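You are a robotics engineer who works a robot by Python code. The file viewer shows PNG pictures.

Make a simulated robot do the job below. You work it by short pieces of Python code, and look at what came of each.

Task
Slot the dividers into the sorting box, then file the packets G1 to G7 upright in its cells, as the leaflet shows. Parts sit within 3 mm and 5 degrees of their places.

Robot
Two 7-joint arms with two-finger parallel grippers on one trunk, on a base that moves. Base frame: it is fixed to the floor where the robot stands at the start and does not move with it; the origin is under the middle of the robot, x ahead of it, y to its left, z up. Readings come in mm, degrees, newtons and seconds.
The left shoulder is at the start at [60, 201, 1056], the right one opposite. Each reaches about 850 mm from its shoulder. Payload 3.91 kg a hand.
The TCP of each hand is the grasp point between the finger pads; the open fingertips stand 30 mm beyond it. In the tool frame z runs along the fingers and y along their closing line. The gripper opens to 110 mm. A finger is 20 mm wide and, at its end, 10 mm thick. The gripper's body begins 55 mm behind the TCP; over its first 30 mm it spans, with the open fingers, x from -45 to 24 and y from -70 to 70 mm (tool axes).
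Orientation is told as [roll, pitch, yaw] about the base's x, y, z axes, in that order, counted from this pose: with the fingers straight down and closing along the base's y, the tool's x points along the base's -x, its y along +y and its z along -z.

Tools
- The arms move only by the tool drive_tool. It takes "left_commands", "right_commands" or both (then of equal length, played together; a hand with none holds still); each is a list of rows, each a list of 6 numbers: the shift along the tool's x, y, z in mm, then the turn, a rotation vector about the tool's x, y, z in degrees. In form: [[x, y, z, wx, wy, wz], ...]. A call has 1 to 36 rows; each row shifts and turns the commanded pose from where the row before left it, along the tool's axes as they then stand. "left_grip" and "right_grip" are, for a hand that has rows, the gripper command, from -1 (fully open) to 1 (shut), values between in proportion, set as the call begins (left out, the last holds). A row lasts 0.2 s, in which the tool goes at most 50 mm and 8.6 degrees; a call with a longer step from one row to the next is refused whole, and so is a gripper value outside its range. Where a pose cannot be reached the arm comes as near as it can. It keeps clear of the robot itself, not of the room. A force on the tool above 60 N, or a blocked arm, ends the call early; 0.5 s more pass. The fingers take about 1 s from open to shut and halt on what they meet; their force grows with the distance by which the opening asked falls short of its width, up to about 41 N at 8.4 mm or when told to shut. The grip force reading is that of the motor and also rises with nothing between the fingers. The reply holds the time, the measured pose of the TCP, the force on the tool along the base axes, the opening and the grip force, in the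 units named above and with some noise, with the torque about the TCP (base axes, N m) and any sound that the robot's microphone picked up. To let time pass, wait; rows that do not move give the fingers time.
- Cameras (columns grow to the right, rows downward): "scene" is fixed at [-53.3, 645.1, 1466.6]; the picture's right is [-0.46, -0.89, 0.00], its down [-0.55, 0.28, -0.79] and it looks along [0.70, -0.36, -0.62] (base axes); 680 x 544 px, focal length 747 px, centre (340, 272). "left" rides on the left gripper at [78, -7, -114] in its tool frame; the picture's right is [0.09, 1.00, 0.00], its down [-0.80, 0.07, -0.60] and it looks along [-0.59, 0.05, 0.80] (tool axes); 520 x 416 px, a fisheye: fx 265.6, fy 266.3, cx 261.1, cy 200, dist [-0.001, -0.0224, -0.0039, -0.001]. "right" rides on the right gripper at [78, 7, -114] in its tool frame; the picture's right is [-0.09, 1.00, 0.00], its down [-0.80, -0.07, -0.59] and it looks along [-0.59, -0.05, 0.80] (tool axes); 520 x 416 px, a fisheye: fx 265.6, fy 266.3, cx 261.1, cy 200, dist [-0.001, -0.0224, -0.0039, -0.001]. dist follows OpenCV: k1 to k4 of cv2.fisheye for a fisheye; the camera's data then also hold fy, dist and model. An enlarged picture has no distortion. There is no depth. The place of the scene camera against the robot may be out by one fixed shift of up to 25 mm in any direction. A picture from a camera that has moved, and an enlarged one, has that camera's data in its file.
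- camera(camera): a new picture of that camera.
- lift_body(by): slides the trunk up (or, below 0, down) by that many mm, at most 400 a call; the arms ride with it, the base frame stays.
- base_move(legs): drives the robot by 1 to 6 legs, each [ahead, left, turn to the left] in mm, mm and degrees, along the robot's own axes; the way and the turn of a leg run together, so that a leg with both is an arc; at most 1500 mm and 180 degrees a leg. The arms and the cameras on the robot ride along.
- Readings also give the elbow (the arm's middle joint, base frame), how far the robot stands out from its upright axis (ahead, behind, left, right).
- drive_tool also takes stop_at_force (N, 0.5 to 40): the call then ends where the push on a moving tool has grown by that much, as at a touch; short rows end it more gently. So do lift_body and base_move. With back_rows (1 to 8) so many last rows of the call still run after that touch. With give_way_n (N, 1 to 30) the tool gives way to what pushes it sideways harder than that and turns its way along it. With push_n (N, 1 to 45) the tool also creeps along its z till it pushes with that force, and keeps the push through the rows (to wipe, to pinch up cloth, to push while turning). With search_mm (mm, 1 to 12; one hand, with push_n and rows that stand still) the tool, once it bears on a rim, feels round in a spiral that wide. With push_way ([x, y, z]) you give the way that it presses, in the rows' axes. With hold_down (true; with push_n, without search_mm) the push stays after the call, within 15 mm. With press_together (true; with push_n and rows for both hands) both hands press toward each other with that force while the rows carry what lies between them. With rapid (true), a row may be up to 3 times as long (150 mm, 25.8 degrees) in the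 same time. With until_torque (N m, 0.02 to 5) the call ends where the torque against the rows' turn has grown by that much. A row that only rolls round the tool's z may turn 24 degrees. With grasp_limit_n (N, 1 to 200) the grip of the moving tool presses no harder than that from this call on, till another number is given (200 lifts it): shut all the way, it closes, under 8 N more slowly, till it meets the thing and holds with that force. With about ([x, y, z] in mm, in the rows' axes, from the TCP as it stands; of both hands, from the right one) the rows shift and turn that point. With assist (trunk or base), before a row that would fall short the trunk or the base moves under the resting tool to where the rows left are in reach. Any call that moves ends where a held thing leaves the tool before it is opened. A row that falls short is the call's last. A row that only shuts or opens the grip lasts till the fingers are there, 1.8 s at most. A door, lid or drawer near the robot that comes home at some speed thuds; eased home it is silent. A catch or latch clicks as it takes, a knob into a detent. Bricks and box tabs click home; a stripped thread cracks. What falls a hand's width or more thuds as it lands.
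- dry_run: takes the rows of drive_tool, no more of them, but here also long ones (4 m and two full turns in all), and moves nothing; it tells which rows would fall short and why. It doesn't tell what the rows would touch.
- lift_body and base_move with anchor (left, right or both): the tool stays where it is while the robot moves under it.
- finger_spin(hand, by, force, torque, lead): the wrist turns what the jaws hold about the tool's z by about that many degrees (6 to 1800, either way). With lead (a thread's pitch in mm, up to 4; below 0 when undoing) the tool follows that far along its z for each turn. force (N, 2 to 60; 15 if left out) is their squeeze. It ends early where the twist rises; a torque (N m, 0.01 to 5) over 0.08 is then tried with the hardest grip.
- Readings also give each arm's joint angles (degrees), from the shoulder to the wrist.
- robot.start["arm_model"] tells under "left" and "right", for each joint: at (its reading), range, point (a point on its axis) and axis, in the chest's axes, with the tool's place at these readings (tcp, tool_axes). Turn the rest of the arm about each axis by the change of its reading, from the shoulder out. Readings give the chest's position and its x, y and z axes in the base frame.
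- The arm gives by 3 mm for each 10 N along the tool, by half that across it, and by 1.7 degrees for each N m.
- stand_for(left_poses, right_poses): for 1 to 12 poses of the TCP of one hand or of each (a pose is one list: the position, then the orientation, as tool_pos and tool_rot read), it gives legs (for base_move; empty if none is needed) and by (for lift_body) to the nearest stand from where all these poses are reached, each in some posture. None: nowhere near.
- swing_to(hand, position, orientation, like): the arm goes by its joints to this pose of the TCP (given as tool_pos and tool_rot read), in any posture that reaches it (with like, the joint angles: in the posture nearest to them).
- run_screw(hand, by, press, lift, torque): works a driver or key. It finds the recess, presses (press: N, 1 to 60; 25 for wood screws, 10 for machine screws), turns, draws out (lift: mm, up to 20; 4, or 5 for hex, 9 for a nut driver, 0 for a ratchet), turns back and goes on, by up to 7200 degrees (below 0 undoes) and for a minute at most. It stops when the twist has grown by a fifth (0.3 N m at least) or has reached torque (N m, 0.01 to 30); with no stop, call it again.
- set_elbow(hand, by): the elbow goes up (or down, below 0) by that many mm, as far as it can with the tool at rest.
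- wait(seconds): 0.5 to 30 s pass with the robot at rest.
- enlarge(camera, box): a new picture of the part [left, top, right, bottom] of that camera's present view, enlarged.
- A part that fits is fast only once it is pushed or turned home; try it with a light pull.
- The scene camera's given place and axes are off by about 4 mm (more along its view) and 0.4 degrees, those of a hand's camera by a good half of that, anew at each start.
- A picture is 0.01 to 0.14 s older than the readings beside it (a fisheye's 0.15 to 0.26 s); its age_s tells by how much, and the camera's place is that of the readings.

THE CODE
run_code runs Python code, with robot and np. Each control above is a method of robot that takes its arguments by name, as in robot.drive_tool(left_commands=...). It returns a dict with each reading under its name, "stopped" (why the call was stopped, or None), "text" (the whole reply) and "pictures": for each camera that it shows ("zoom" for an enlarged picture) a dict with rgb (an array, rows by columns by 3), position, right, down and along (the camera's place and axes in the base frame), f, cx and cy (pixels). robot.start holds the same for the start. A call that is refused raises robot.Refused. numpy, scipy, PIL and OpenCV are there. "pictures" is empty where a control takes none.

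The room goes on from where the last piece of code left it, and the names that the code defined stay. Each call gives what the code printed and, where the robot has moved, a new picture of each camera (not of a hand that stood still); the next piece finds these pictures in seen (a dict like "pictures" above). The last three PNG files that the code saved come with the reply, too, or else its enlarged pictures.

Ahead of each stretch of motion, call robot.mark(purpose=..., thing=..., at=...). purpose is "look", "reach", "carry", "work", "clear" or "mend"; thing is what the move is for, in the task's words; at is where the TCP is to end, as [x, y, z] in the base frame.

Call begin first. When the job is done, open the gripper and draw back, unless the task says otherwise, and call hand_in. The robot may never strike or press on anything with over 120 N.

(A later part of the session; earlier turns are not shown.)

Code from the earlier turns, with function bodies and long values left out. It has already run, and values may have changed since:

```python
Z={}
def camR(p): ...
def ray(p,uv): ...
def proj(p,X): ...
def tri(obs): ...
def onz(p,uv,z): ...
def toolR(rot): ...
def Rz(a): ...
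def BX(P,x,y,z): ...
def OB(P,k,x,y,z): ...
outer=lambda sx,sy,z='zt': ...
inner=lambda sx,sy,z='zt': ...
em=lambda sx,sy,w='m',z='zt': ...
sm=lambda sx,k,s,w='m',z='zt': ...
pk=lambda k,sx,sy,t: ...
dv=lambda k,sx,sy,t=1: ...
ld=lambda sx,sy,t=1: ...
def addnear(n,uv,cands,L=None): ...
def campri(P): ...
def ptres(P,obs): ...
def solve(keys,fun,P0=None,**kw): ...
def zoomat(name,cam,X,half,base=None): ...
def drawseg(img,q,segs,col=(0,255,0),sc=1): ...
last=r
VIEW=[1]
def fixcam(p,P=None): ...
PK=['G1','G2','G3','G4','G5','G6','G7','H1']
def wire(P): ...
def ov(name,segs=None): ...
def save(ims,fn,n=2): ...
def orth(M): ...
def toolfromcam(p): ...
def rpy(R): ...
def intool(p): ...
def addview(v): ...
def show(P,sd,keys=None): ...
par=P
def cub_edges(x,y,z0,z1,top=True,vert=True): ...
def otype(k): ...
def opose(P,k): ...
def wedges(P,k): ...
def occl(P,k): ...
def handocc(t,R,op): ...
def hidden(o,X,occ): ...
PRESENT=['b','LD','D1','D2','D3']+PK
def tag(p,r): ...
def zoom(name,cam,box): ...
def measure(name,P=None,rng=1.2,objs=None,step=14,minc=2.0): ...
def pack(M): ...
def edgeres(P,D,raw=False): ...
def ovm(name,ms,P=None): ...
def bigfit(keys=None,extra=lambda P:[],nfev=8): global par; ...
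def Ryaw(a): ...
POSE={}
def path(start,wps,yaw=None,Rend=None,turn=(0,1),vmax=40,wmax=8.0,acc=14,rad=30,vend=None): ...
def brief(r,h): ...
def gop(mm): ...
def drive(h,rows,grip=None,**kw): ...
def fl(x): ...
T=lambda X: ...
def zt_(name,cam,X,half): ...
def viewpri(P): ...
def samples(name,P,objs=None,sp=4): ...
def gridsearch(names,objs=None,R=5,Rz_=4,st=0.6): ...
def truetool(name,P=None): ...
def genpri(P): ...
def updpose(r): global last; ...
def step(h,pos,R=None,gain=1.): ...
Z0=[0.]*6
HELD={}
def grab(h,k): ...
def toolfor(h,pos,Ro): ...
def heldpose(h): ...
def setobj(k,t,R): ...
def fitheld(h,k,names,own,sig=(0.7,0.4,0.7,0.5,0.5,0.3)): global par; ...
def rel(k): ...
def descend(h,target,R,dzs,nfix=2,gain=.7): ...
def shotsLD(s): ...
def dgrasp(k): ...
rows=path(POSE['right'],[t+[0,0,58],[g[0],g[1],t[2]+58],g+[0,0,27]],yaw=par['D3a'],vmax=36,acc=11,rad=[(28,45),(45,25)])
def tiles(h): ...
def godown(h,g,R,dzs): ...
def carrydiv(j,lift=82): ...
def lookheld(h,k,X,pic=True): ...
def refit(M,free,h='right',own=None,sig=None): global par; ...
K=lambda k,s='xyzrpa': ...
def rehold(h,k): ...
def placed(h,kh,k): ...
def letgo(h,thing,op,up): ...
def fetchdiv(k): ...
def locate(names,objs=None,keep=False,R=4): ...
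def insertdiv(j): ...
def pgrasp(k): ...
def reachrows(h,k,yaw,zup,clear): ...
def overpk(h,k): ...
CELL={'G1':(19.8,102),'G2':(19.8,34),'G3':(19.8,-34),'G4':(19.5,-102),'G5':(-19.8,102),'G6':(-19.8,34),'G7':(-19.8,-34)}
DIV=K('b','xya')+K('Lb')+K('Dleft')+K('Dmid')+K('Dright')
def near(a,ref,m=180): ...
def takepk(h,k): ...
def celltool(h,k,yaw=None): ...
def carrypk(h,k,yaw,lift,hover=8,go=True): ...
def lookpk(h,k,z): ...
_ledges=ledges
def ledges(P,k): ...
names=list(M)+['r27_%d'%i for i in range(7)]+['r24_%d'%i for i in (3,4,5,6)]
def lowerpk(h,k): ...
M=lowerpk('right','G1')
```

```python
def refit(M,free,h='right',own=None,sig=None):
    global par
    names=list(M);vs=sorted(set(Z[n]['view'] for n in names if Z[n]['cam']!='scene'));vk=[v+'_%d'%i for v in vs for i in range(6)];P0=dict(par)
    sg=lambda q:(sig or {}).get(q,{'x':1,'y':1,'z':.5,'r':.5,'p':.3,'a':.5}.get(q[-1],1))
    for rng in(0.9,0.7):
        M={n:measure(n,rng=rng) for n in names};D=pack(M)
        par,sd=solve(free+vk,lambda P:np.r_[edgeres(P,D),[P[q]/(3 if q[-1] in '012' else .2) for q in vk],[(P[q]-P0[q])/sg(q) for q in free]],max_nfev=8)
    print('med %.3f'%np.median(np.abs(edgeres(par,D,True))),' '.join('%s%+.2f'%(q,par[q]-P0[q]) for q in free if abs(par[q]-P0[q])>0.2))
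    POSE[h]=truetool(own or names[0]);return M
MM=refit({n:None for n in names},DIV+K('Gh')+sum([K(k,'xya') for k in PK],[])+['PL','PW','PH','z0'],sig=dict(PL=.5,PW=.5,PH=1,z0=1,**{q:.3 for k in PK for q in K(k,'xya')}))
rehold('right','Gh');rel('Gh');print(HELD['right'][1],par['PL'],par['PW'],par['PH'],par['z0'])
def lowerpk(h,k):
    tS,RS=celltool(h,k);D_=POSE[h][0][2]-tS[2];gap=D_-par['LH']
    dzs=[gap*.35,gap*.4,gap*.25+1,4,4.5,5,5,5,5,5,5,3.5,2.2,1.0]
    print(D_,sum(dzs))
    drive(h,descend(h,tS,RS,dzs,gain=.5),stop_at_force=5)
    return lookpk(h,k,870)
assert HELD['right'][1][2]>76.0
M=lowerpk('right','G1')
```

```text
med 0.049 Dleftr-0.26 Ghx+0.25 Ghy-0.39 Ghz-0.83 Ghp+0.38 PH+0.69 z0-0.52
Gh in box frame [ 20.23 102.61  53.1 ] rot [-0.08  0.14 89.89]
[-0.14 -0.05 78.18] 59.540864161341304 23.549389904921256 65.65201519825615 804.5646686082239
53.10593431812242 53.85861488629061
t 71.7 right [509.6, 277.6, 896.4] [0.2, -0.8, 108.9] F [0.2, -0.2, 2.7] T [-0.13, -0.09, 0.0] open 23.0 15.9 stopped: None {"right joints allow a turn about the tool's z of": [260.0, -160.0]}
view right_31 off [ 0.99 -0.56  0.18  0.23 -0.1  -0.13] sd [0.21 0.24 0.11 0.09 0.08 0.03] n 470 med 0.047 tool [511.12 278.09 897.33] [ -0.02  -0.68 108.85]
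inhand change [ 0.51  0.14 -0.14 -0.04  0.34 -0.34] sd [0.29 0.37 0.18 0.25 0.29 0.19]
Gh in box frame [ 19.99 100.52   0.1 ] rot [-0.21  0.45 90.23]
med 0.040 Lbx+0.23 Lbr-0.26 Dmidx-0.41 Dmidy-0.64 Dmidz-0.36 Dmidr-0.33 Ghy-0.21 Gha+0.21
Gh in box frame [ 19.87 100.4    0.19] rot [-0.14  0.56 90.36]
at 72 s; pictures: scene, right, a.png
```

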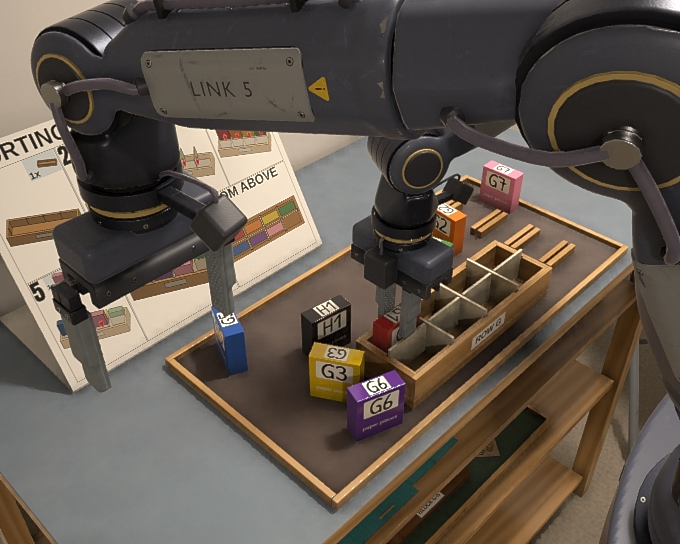

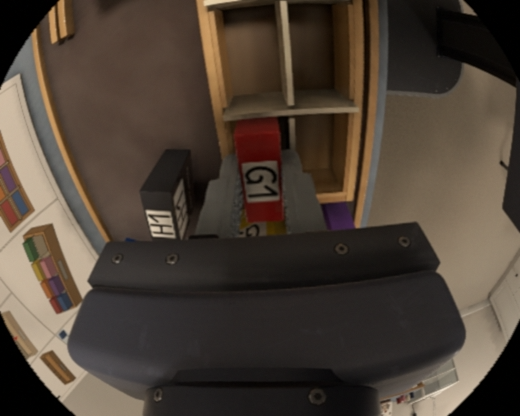

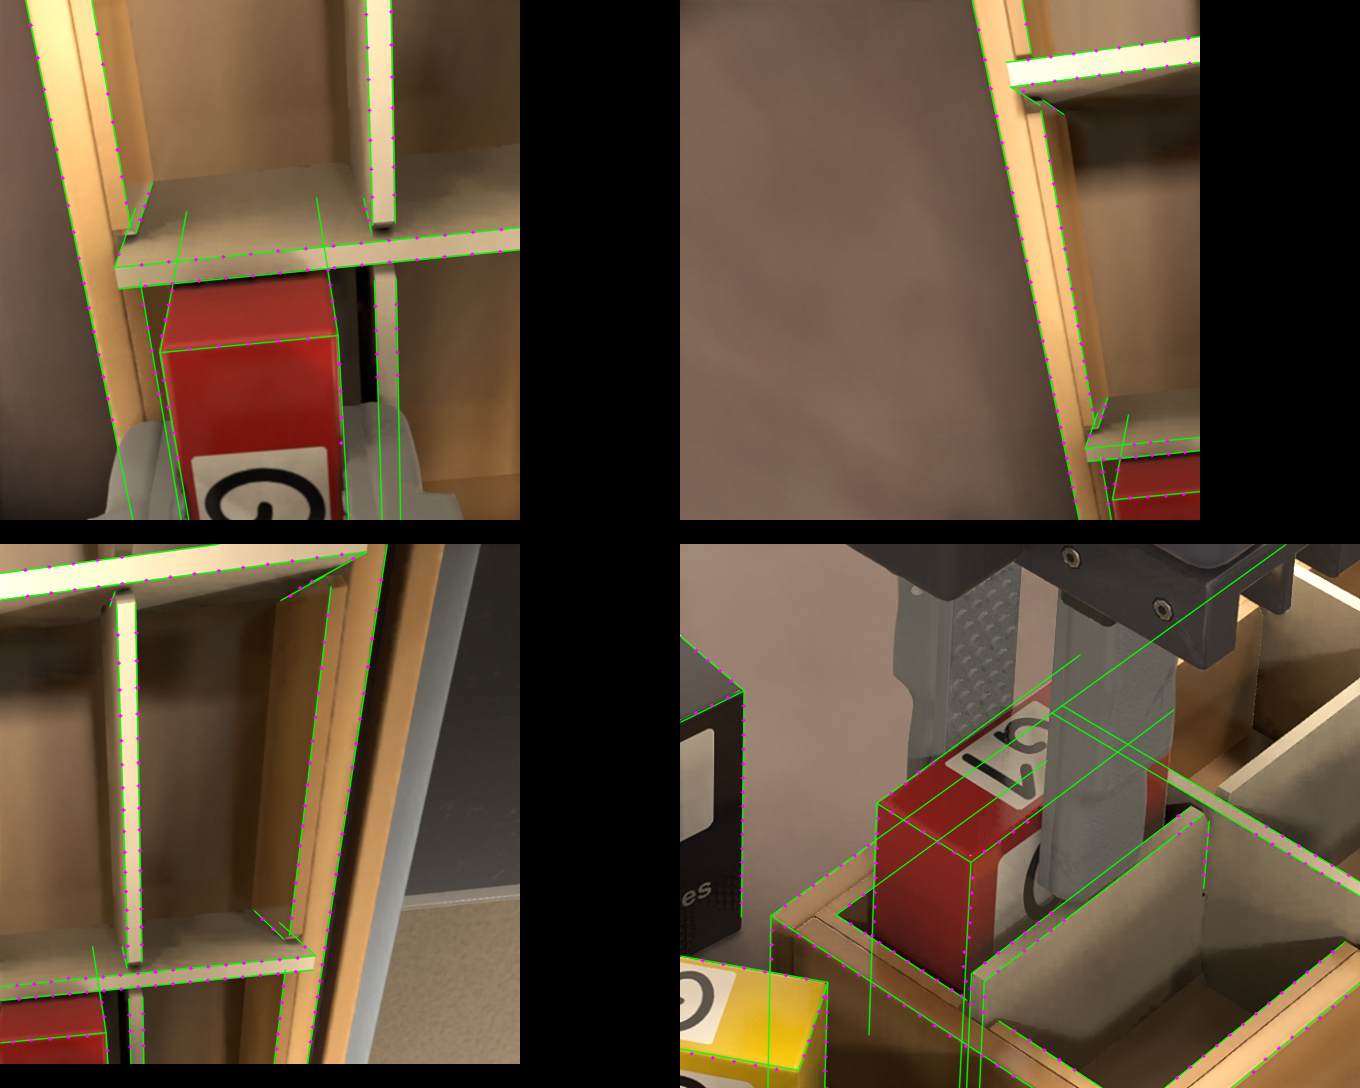

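```python
placed('right','Gh','G1b');letgo('right','packet G1',40,38)
def pgrasp(k): return OB(par,k,0,0,par['PH']+15.5)
robot.mark(purpose='reach',thing='packet G2',at=fl(pgrasp('G2')))
r=drive('right',reachrows('right','G2',par['G2a'],940,23))
overpk('right','G2')
```

```text
t 72.5 right [509.5, 277.8, 895.5] [0.6, -0.7, 108.9] F [0.5, -0.1, 1.2] T [-0.02, 0.02, -0.01] open 39.5 0.1 stopped: None {'left_mean force': [0.16, -0.2, -0.12], 'right_mean force': [0.28, -0.33, 1.35], "right joints allow a turn about the tool's z of": [260.0, -160.0]}
t 76.4 right [691.7, 91.2, 912.5] [-0.1, -0.1, 12.5] F [0.7, -0.6, -0.1] T [-0.05, 0.01, -0.03] open 39.5 0.1 stopped: None {"right joints allow a turn about the tool's z of": [190.0, -220.0]}
view right_33 off [ 0.87  1.98  0.68 -0.23  0.28 -0.2 ] sd [0.33 0.31 0.16 0.1  0.11 0.02] n 346 med 0.162 tool [692.81  91.37 912.4 ] [-0.27  0.23 12.34]
med 0.160 G2y+0.26
err [ 0.5   0.73 26.58]
at 76 s; pictures: scene, right, a.png
```

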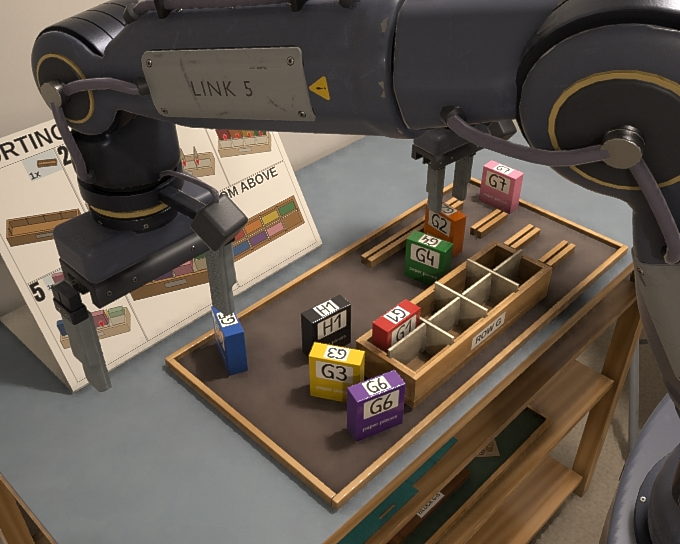

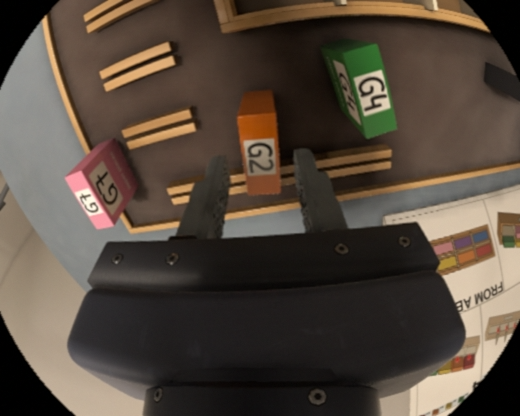

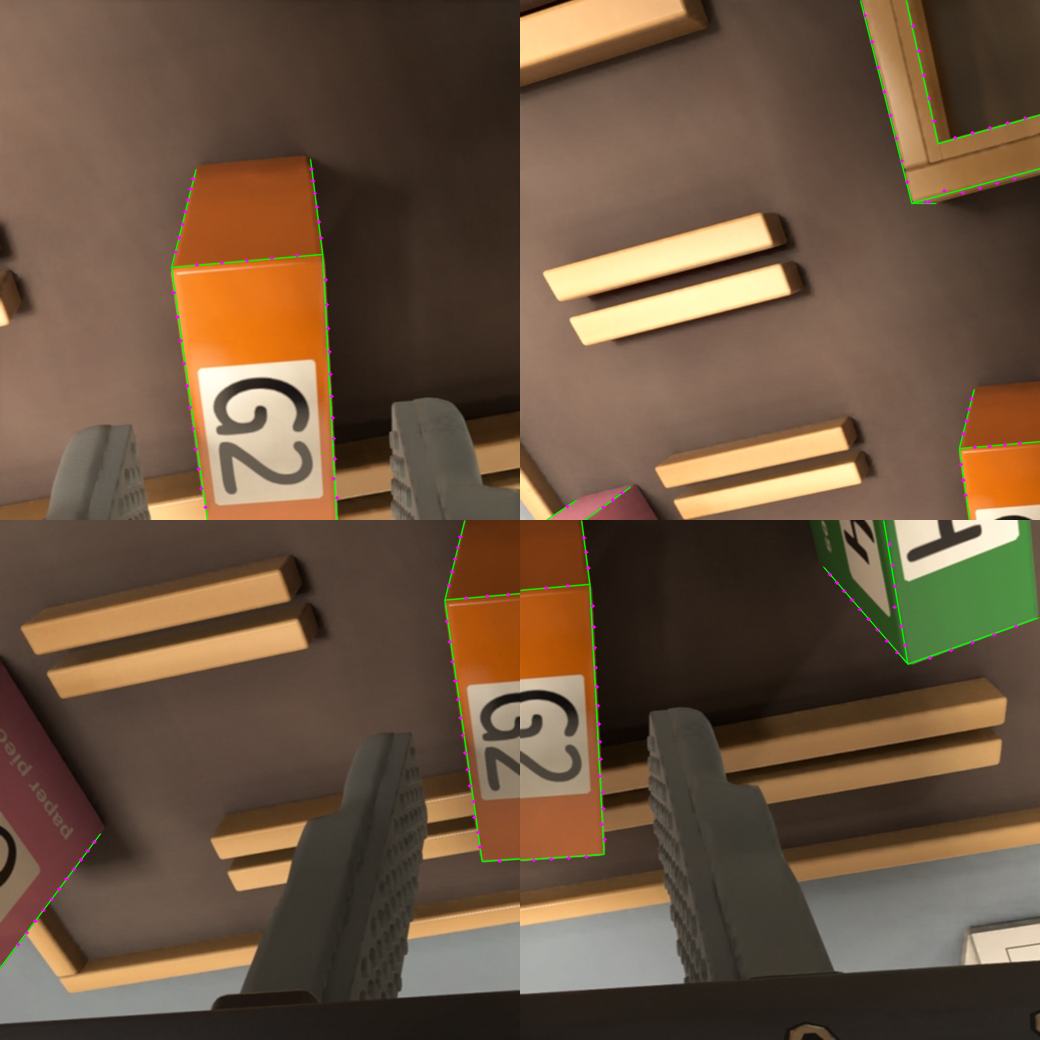

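```python
takepk('right','G2');M=carrypk('right','G2',109,98,hover=23)
```

```text
t 77.4 right [689.3, 90.8, 886.8] [0.1, -0.3, 12.6] F [-0.1, 0.3, 0.3] T [-0.02, 0.01, 0.02] open 39.5 0.1 stopped: None {"right joints allow a turn about the tool's z of": [190.0, -220.0]}
t 79.0 right [689.8, 91.3, 887.2] [0.4, -0.3, 12.5] F [-0.3, -0.6, 1.4] T [0.02, 0.0, 0.04] open 23.1 12.4 stopped: None {'left_mean force': [0.23, -0.26, -0.07], 'right_mean force': [-0.22, 0.14, 0.55], "right joints allow a turn about the tool's z of": [190.0, -220.0]}
view right_35 off [ 0.94  2.48  0.67 -0.41 -0.02 -0.24] sd [0.33 0.26 0.16 0.09 0.13 0.03] n 304 med 0.154 tool [692.59  91.   886.63] [-0.09 -0.18 12.41]
in hand [ 0.44 -0.15 82.06] [-0.09  0.18  0.11]
inhand change [-0.29  0.29 -0.08 -0.16 -0.26 -0.58] sd [0.21 0.29 0.51 0.2  0.17 0.48]
Gh in box frame [ 129.77 -136.53  -14.39] rot [ 0.43 -0.3  -6.4 ]
err [ 0.21 -0.15  1.01]
t 83.2 right [529.9, 215.9, 966.7] [-0.3, 0.2, 108.8] F [0.0, 0.8, -0.4] T [0.03, 0.01, 0.01] open 23.1 12.4 stopped: None {"right joints allow a turn about the tool's z of": [270.0, -150.0]}
view right_36 off [ 2.36  1.41  2.81  0.11 -0.03  0.09] sd [0.38 0.45 0.16 0.11 0.09 0.02] n 555 med 0.083 tool [531.97 215.98 969.95] [ -0.28   0.07 108.92]
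inhand change [ 0.04  0.35  0.5  -0.14  0.91 -0.42] sd [0.15 0.12 0.2  0.17 0.14 0.2 ]
Gh in box frame [19.13 34.21 68.31] rot [ 0.03  0.87 90.51]
med 0.056 Dleftx-0.31 Dmidz+0.22 Drightx-0.47 Drighty-0.31 Drightz+0.25 Ghx-0.64 Ghy-0.28 Ghp+0.32 Gha+0.59
Gh in box frame [18.49 34.04 68.33] rot [ 0.17  1.19 91.19]
at 83 s; pictures: scene, right, a.png
```

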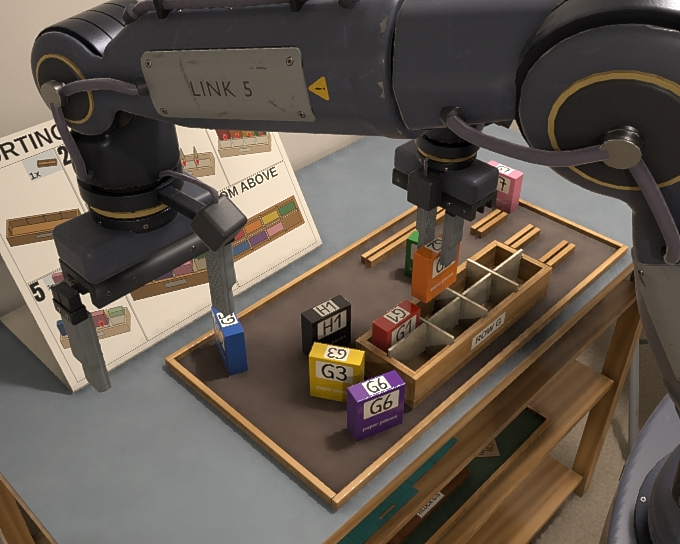

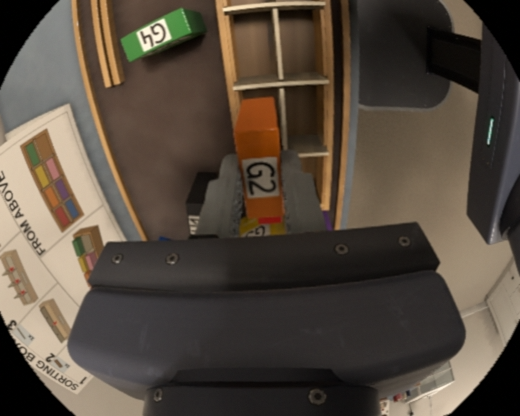

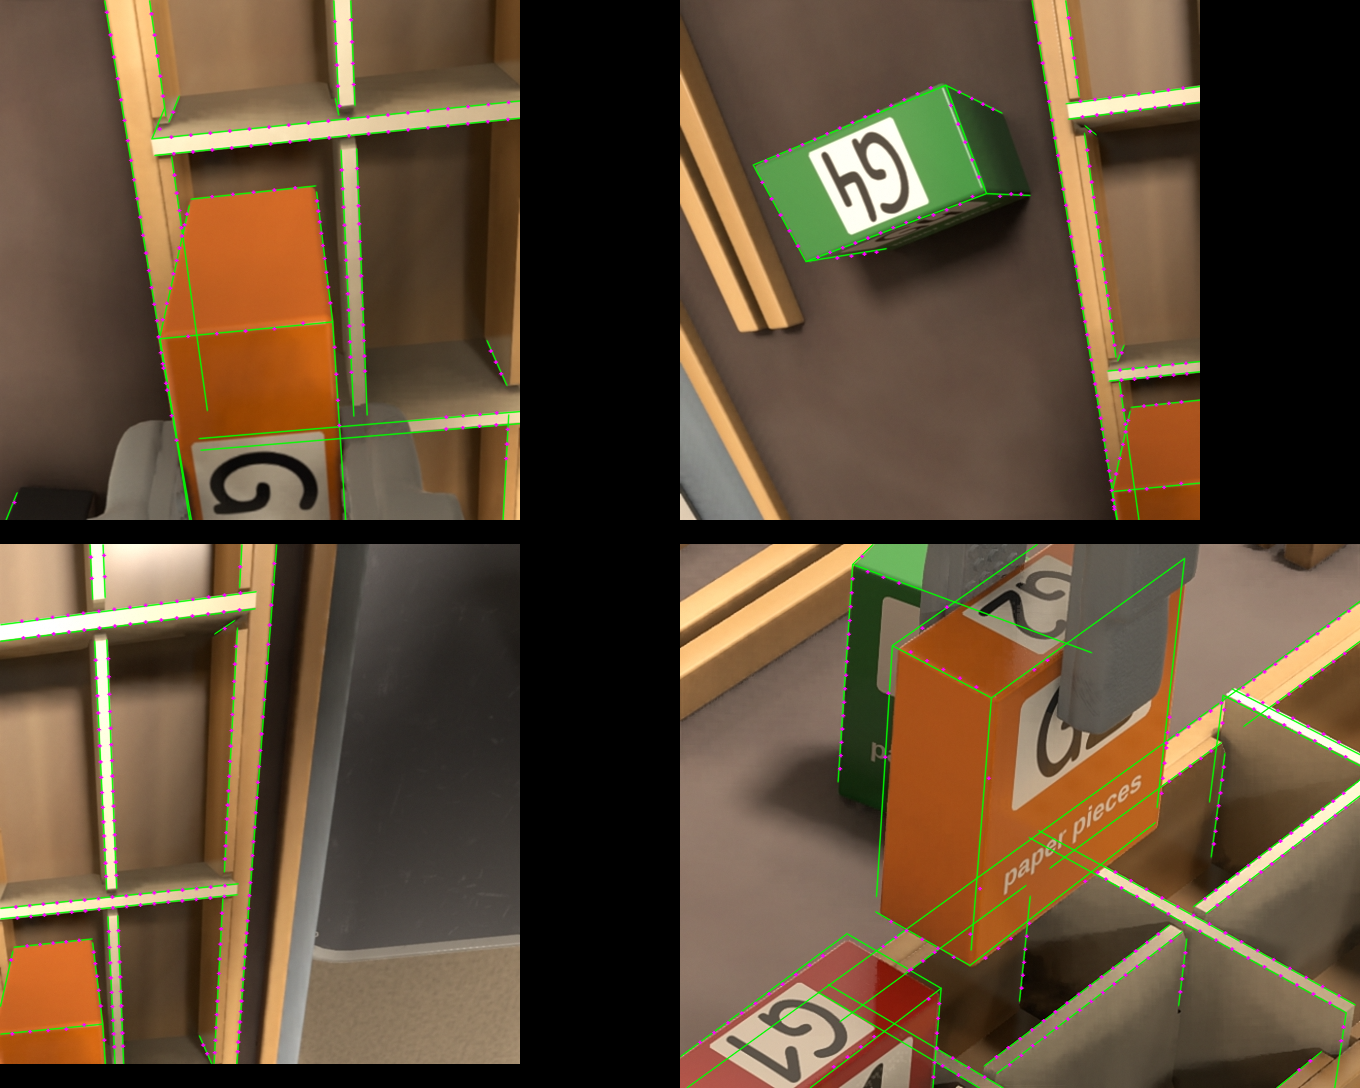

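```python
M=refit(M,DIV+K('Gh')+K('G1b'));rehold('right','Gh');rel('Gh');rel('G1b');save([ovm(n,M[n]) for n in (list(M)[0],list(M)[-1])],'b.png')
M=lowerpk('right','G2')
```

```text
med 0.056 Gha+0.36 G1bx-0.48 G1by+0.55 G1bz-0.22 G1ba-0.22
Gh in box frame [18.33 34.03 68.28] rot [ 0.03  1.25 91.56]
G1b in box frame [ 19.55 100.92  -0.03] rot [-0.02  0.54 90.24]
68.29073375924429 69.04341432741248
t 87.1 right [531.7, 214.3, 900.7] [-0.6, -0.2, 108.4] F [-0.4, -0.4, -0.3] T [0.03, -0.03, -0.02] open 23.1 12.7 stopped: stopped in row 14 (right hand): the force on the tool changed by as much as was asked; the commanded pose now lies on the row's line, as far along as the tool got {"right joints allow a turn about the tool's z of": [270.0, -160.0], 'stopped in row 14 (right hand)': "the force on the tool changed by as much as was asked; the commanded pose now lies on the row's line, as far along as the tool got"}
view right_37 off [ 0.75  0.31 -0.69 -0.06 -0.16 -0.14] sd [0.23 0.28 0.1  0.1  0.08 0.03] n 511 med 0.052 tool [533.29 215.14 900.29] [ -0.72  -0.06 108.18]
inhand change [ 0.5  -0.08 -1.09 -0.08  0.03  0.54] sd [0.28 0.37 0.18 0.26 0.28 0.17]
Gh in box frame [20.32 32.47 -0.3 ] rot [-0.02  0.94 90.37]
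med 0.046 by+0.24 Lbx-1.12 Lbr+1.33 Dlefty+0.28 Dleftz+0.32 Dmidy+0.32 Dmidz+0.22 Ghz+0.26 Ghp+0.20
Gh in box frame [20.46 32.02 -0.03] rot [-0.06  1.14 90.18]
at 87 s; pictures: scene, right, b.png, a.png
```

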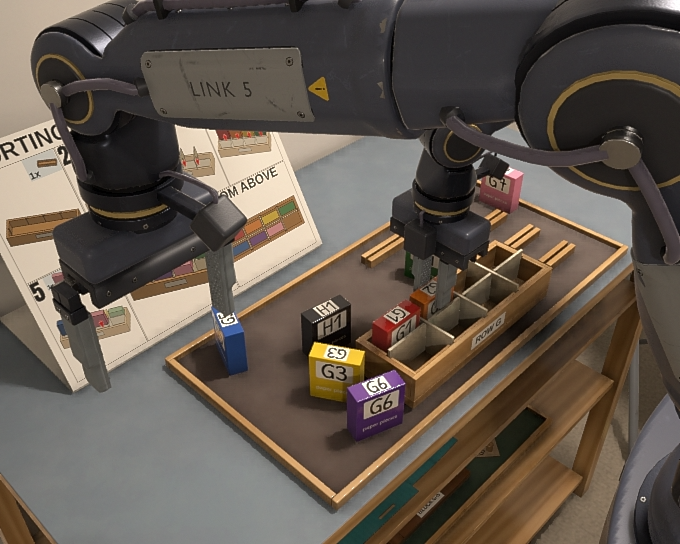

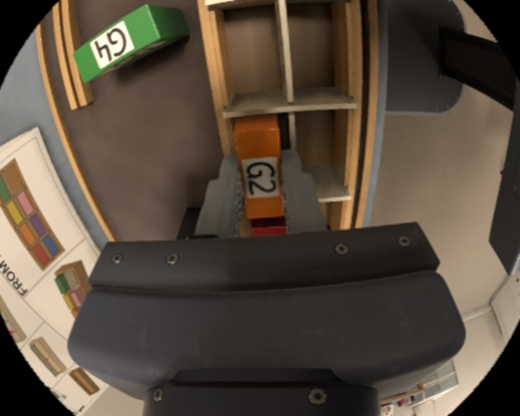

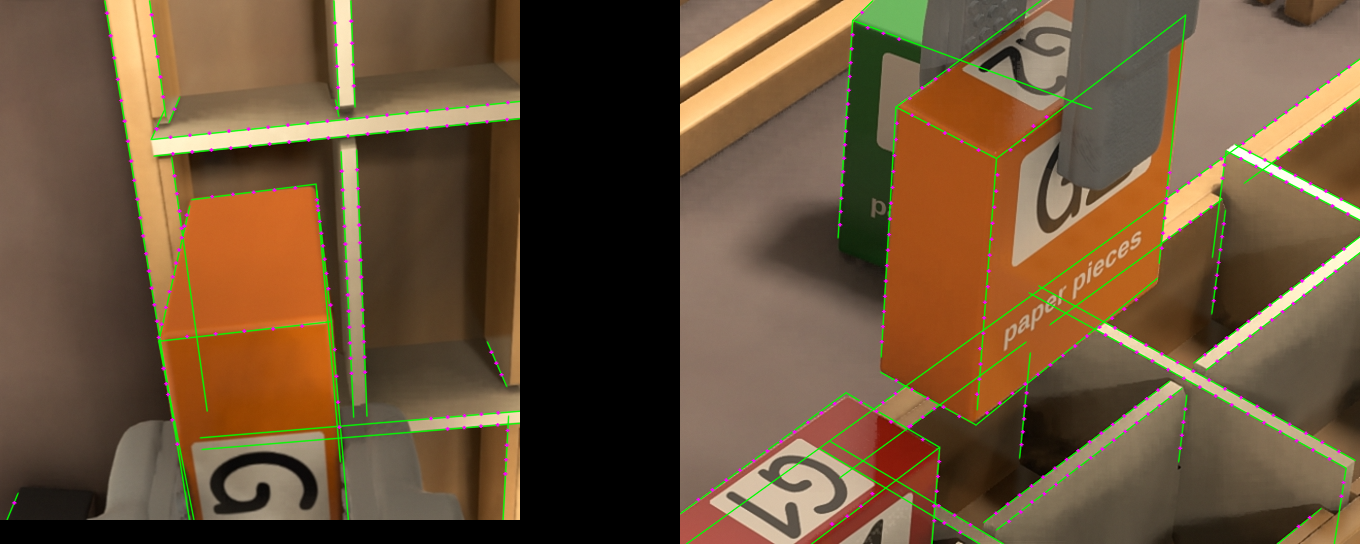

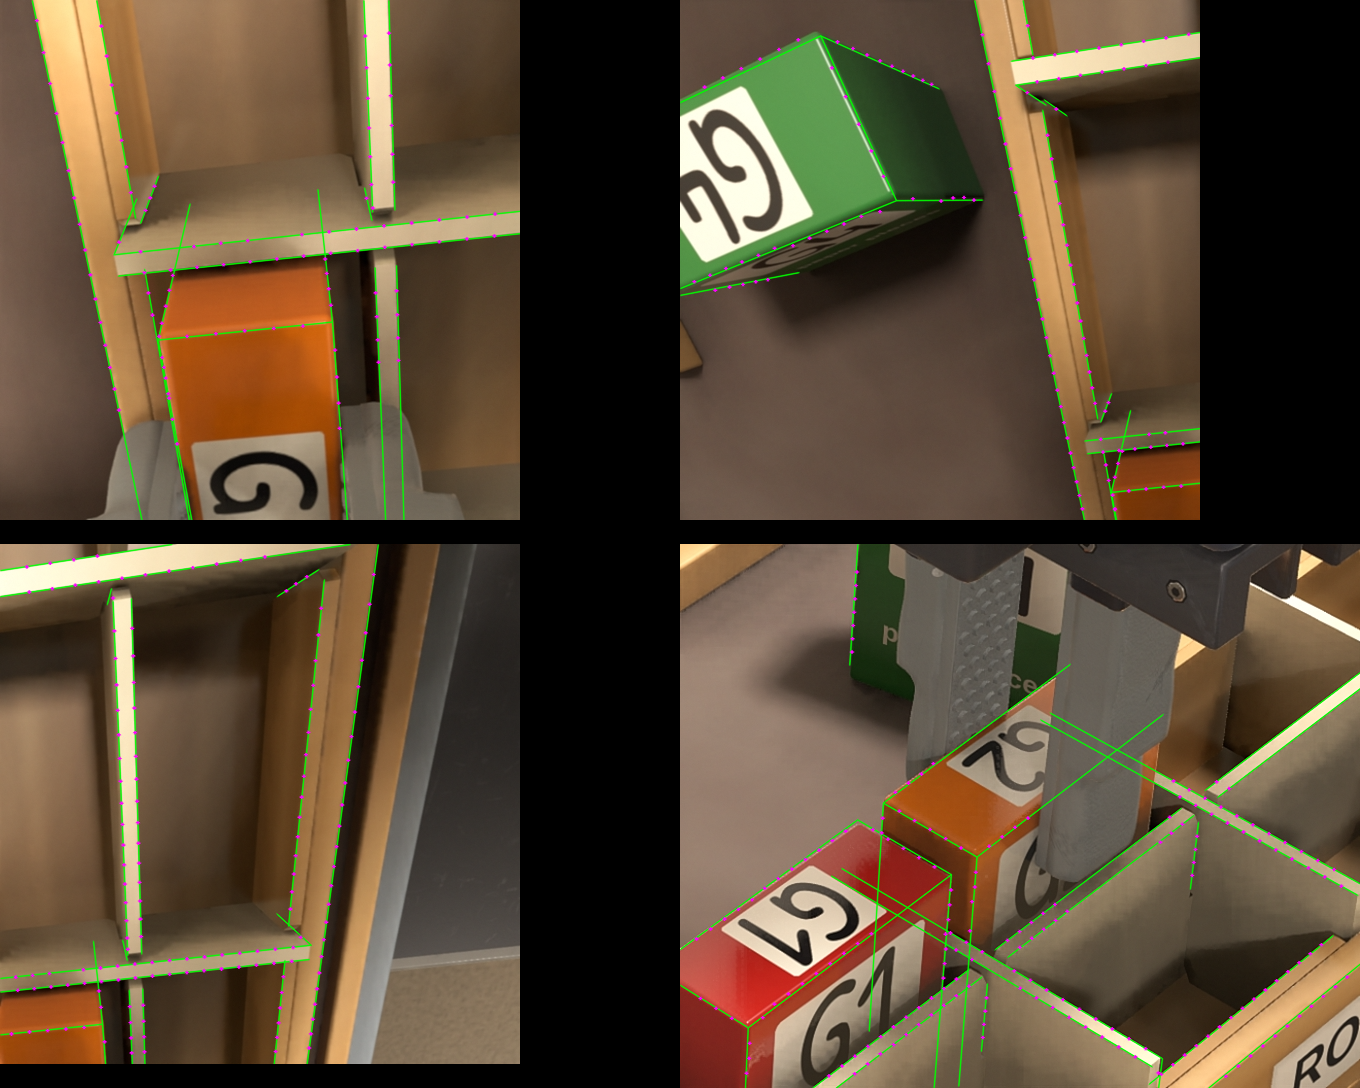

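```python
def nominal():
    setobj('Lb',BX(par,0,0,par['zf']),Rz(par['ba']+90))
    for k,j in(('Dleft',1),('Dmid',0),('Dright',-1)): setobj(k,BX(par,0,j*par['p'],par['zf']),Rz(par['ba']))
nominal();DIV=K('b','xya')+sum([K(k,'xya') for k in('Lb','Dleft','Dmid','Dright')],[])
def nudge(h,k,gain=.7):
    to,Ro=opose(par,'Gh');e=(BX(par,*CELL[k],par['zf'])-to)*gain;e[2]=0
    drive(h,[step(h,POSE[h][0]+e)]);return lookpk(h,k,870)
M=nudge('right','G2')
to,_=opose(par,'Gh');assert np.linalg.norm(to-BX(par,19.5,34,par['zf']))<1.8
placed('right','Gh','G2b');letgo('right','packet G2',40,38)
robot.mark(purpose='reach',thing='packet G3',at=fl(pgrasp('G3')))
rows=reachrows('right','G3',par['G3a'],942,23)
print(robot.dry_run(right_commands=rows+[[0,0,28,0,0,0]])['text'])
r=drive('right',rows)
overpk('right','G3')
```

```text
t 87.7 right [531.4, 215.0, 901.8] [-0.6, -0.1, 108.4] F [-0.4, -0.1, -0.3] T [0.0, 0.01, 0.0] open 23.1 12.5 stopped: None {"right joints allow a turn about the tool's z of": [270.0, -160.0]}
view right_38 off [-0.26 -0.65 -0.22 -0.12 -0.13 -0.1 ] sd [0.23 0.28 0.1  0.1  0.08 0.03] n 518 med 0.048 tool [531.7  215.48 900.54] [ -0.63   0.01 108.15]
inhand change [ 0.33 -0.12 -0.37  0.04  0.15  0.22] sd [0.28 0.35 0.18 0.25 0.27 0.16]
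Gh in box frame [19.11 32.14  0.37] rot [-0.08  1.47 89.98]
med 0.049 Lbx+0.24 Lby-0.58 Dleftx-0.36 Dlefty-0.75 Dmidx+0.27 Dmidy-0.50 Drightx+0.25 Drighty-0.53 Ghx+0.40 Ghy-0.35 Ghz-0.25 Gha-0.27
Gh in box frame [19.39 31.74  0.13] rot [-0.22  1.52 89.62]
Traceback (most recent call last):
  File "code42", line 10, in <module>
    to,_=opose(par,'Gh');assert np.linalg.norm(to-BX(par,19.5,34,par['zf']))<1.8
                                ^^^^^^^^^^^^^^^^^^^^^^^^^^^^^^^^^^^^^^^^^^^^^^^^
AssertionError
at 88 s; pictures: scene, a.png
```

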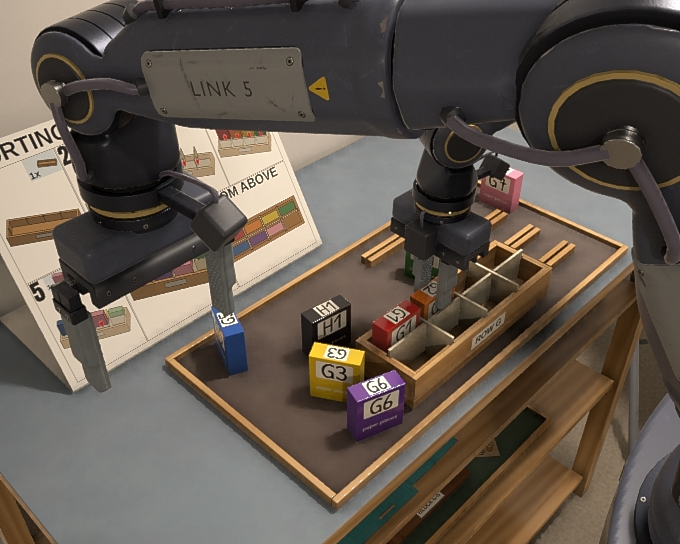

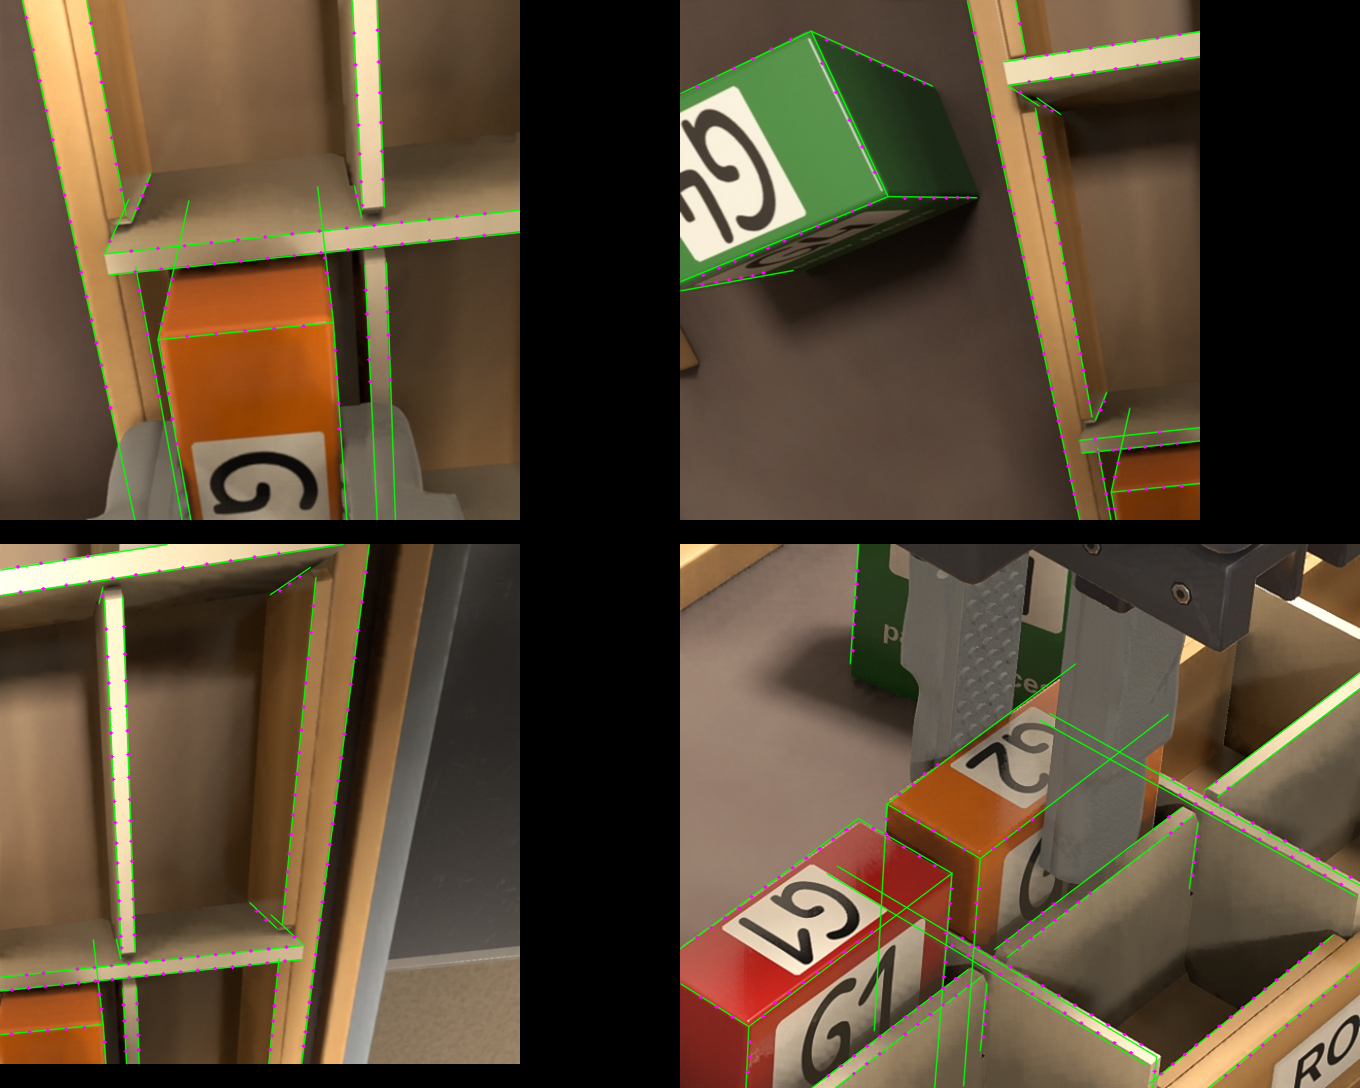

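```python
def placepk(h,k,op):
    to,Ro=opose(par,'Gh');c=to+Ro@[0,0,45];a=par['Gha'];kb=k+'b'
    setobj(kb,[c[0],c[1],par['zf']],Rz(a));PRESENT.append(kb);HELD.pop(h)
    letgo(h,'packet '+k,op,38)
    ns=tiles(h);locate(ns,R=3);s='s%d'%VIEW[0];zt_(s,'scene',BX(par,*CELL[k],875),55)
    M=refit({n:None for n in ns+[s]},DIV+K(kb,'xya'),h=h);rel(kb);return M
par['G1br']=par['G1bp']=0.;par['G1bz']=par['zf']
M=placepk('right','G2',40)
robot.mark(purpose='reach',thing='packet G3',at=fl(pgrasp('G3')))
rows=reachrows('right','G3',par['G3a'],942,23)
d=robot.dry_run(right_commands=rows+[[0,0,28,0,0,0]])['text'];print(d);assert d.startswith('every')
r=drive('right',rows)
overpk('right','G3')
```

```text
t 88.7 right [531.1, 215.0, 901.7] [-0.2, -0.4, 108.2] F [0.7, -0.9, -1.3] T [-0.03, 0.01, 0.0] open 39.9 0.1 stopped: None {'left_mean force': [-0.23, 0.15, 0.01], 'right_mean force': [-0.21, -0.12, -0.23], "right joints allow a turn about the tool's z of": [270.0, -160.0]}
view right_39 off [ 2.76  1.51 -1.29 -0.09  0.09 -0.06] sd [0.22 0.21 0.1  0.08 0.08 0.02] n 620 med 0.056 tool [531.82 215.52 900.23] [ -0.12  -0.36 108.23]
med 0.053 G2bx-0.41 G2by+0.68
G2b in box frame [18.99 33.83  0.  ] rot [ 0.    0.   89.64]
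every row is in reach
t 91.5 right [495.3, 364.6, 913.4] [-0.2, -0.1, 48.8] F [0.1, -0.4, 0.3] T [0.03, -0.01, -0.01] open 39.9 0.1 stopped: None {"right joints allow a turn about the tool's z of": [170.0, -210.0]}
view right_40 off [ 0.64  1.06  3.13 -0.08  0.02 -0.16] sd [0.2  0.19 0.13 0.06 0.07 0.02] n 743 med 0.143 tool [495.71 365.87 914.73] [-0.32 -0.04 48.62]
med 0.112 G3x-0.44
err [-0.49  1.18 29.05]
at 92 s; pictures: scene, right, a.png
```

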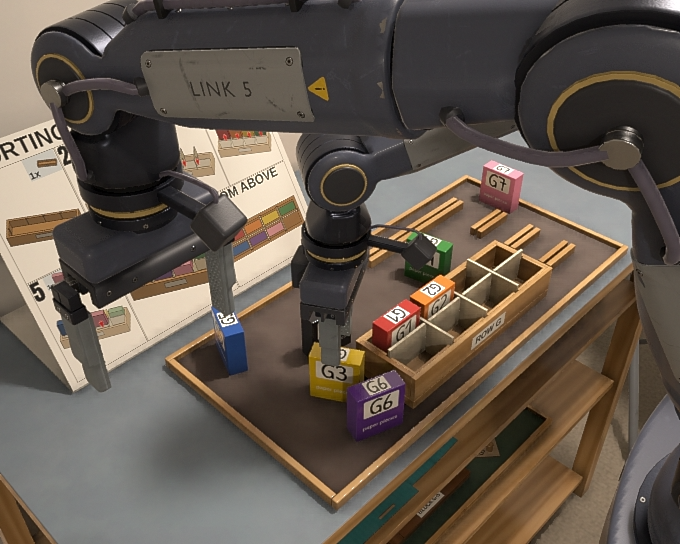

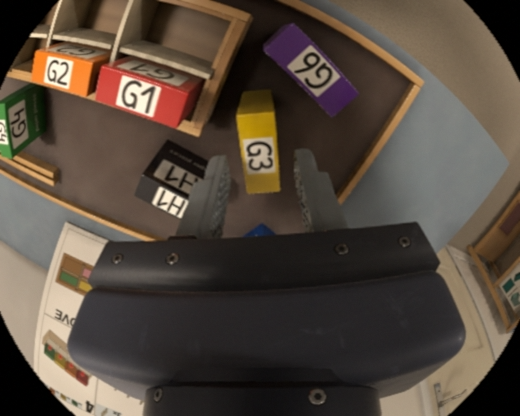

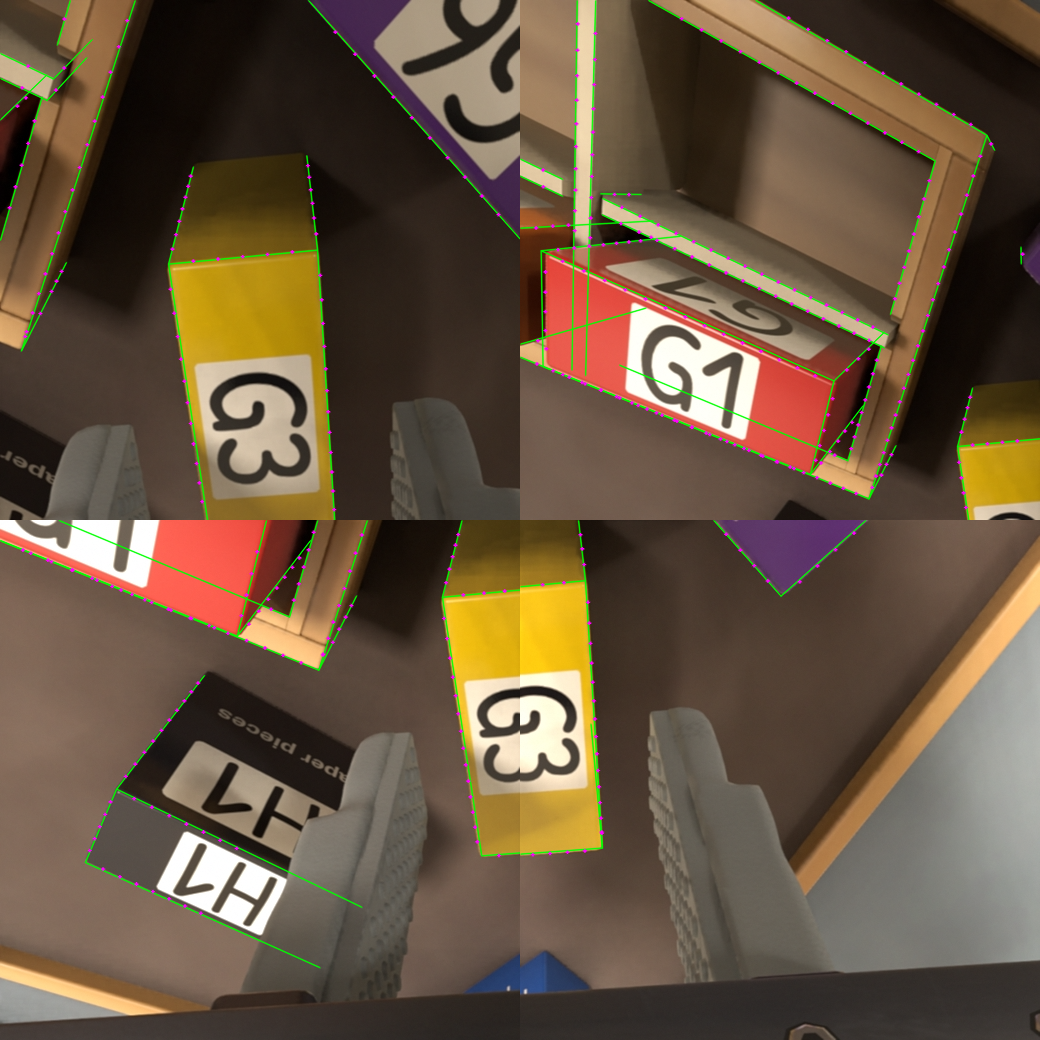

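```python
def lookpk(h,k,z):
    ns=tiles(h);setobj('Gh',*heldpose(h))
    for n in ns: Z[n]['objs'].append('Gh')
    locate(ns,R=4,objs=PRESENT);s='s%d'%VIEW[0];zt_(s,'scene',BX(par,*CELL[k],z),55)
    M=fitheld(h,'Gh',ns+[s],ns[0],sig=(.7,.5,.7,.5,.7,.6) if z>880 else (.1,)*6)
    if z>880: M=fitheld(h,'Gh',ns+[s],ns[0],sig=(.5,.3,.5,.3,.4,.4))
    save([ovm(n,M[n]) for n in (ns[0],ns[3],ns[4],s)],'a.png');return M
def lowerpk(h,k,ff=(0,0)):
    tS,RS=celltool(h,k);tS=tS+Rz(par['ba'])@[ff[0],ff[1],0];D_=POSE[h][0][2]-tS[2];gap=D_-par['LH']
    n=int(np.ceil((gap+1)/5));dzs=[(gap+1)/n]*n+[4,4.5,5,5,5,5,5,5,3.3,2.0,0.9]
    print(D_,sum(dzs))
    drive(h,descend(h,tS,RS,dzs,nfix=min(n,3),gain=.5),stop_at_force=5)
    return lookpk(h,k,870)
takepk('right','G3');M=carrypk('right','G3',109,102,hover=23)
```

```text
t 92.7 right [498.0, 364.3, 883.0] [0.3, 0.1, 48.7] F [0.6, 0.8, 0.0] T [0.03, 0.03, 0.04] open 39.9 0.1 stopped: None {"right joints allow a turn about the tool's z of": [170.0, -210.0]}
t 94.4 right [495.1, 364.7, 883.5] [0.3, -0.3, 49.2] F [0.1, 0.7, 0.2] T [0.01, -0.03, -0.01] open 22.9 15.4 stopped: None {'left_mean force': [0.11, 0.13, -0.04], 'right_mean force': [-0.01, -0.23, -0.03], "right joints allow a turn about the tool's z of": [170.0, -210.0]}
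view right_42 off [ 0.23  3.28  1.05 -0.51 -0.05  0.01] sd [0.24 0.19 0.12 0.07 0.1  0.03] n 544 med 0.120 tool [496.97 365.23 883.58] [-0.07 -0.02 49.17]
in hand [ 0.56  0.3  79.02] [-0.07  0.02  0.15]
inhand change [-0.73 -0.2   0.01 -0.02 -0.3  -0.21] sd [0.26 0.21 0.49 0.19 0.14 0.46]
Gh in box frame [ 35.79 186.88 -14.4 ] rot [ 0.19 -0.35 29.95]
err [ 0.73 -0.05 -1.95]
t 97.8 right [555.4, 152.5, 965.4] [-0.1, 0.0, 108.9] F [0.5, 0.1, -0.7] T [0.02, -0.02, 0.02] open 22.9 15.9 stopped: None {"right joints allow a turn about the tool's z of": [280.0, -150.0]}
view right_43 off [ 0.33  0.89  3.32 -0.19 -0.21  0.03] sd [0.36 0.45 0.15 0.11 0.09 0.03] n 534 med 0.052 tool [555.77 151.15 968.13] [ -0.27   0.24 108.89]
inhand change [-0.19  0.04  0.75  0.07  0.1  -0.31] sd [0.13 0.11 0.16 0.16 0.12 0.18]
Gh in box frame [ 20.73 -34.79  69.19] rot [-0.24  0.01 90.03]
inhand change [-0.02  0.    0.06  0.01  0.   -0.02] sd [0.12 0.11 0.15 0.15 0.12 0.17]
Gh in box frame [ 20.73 -34.79  69.14] rot [-0.24  0.   90.05]
at 98 s; pictures: scene, right, a.png
```

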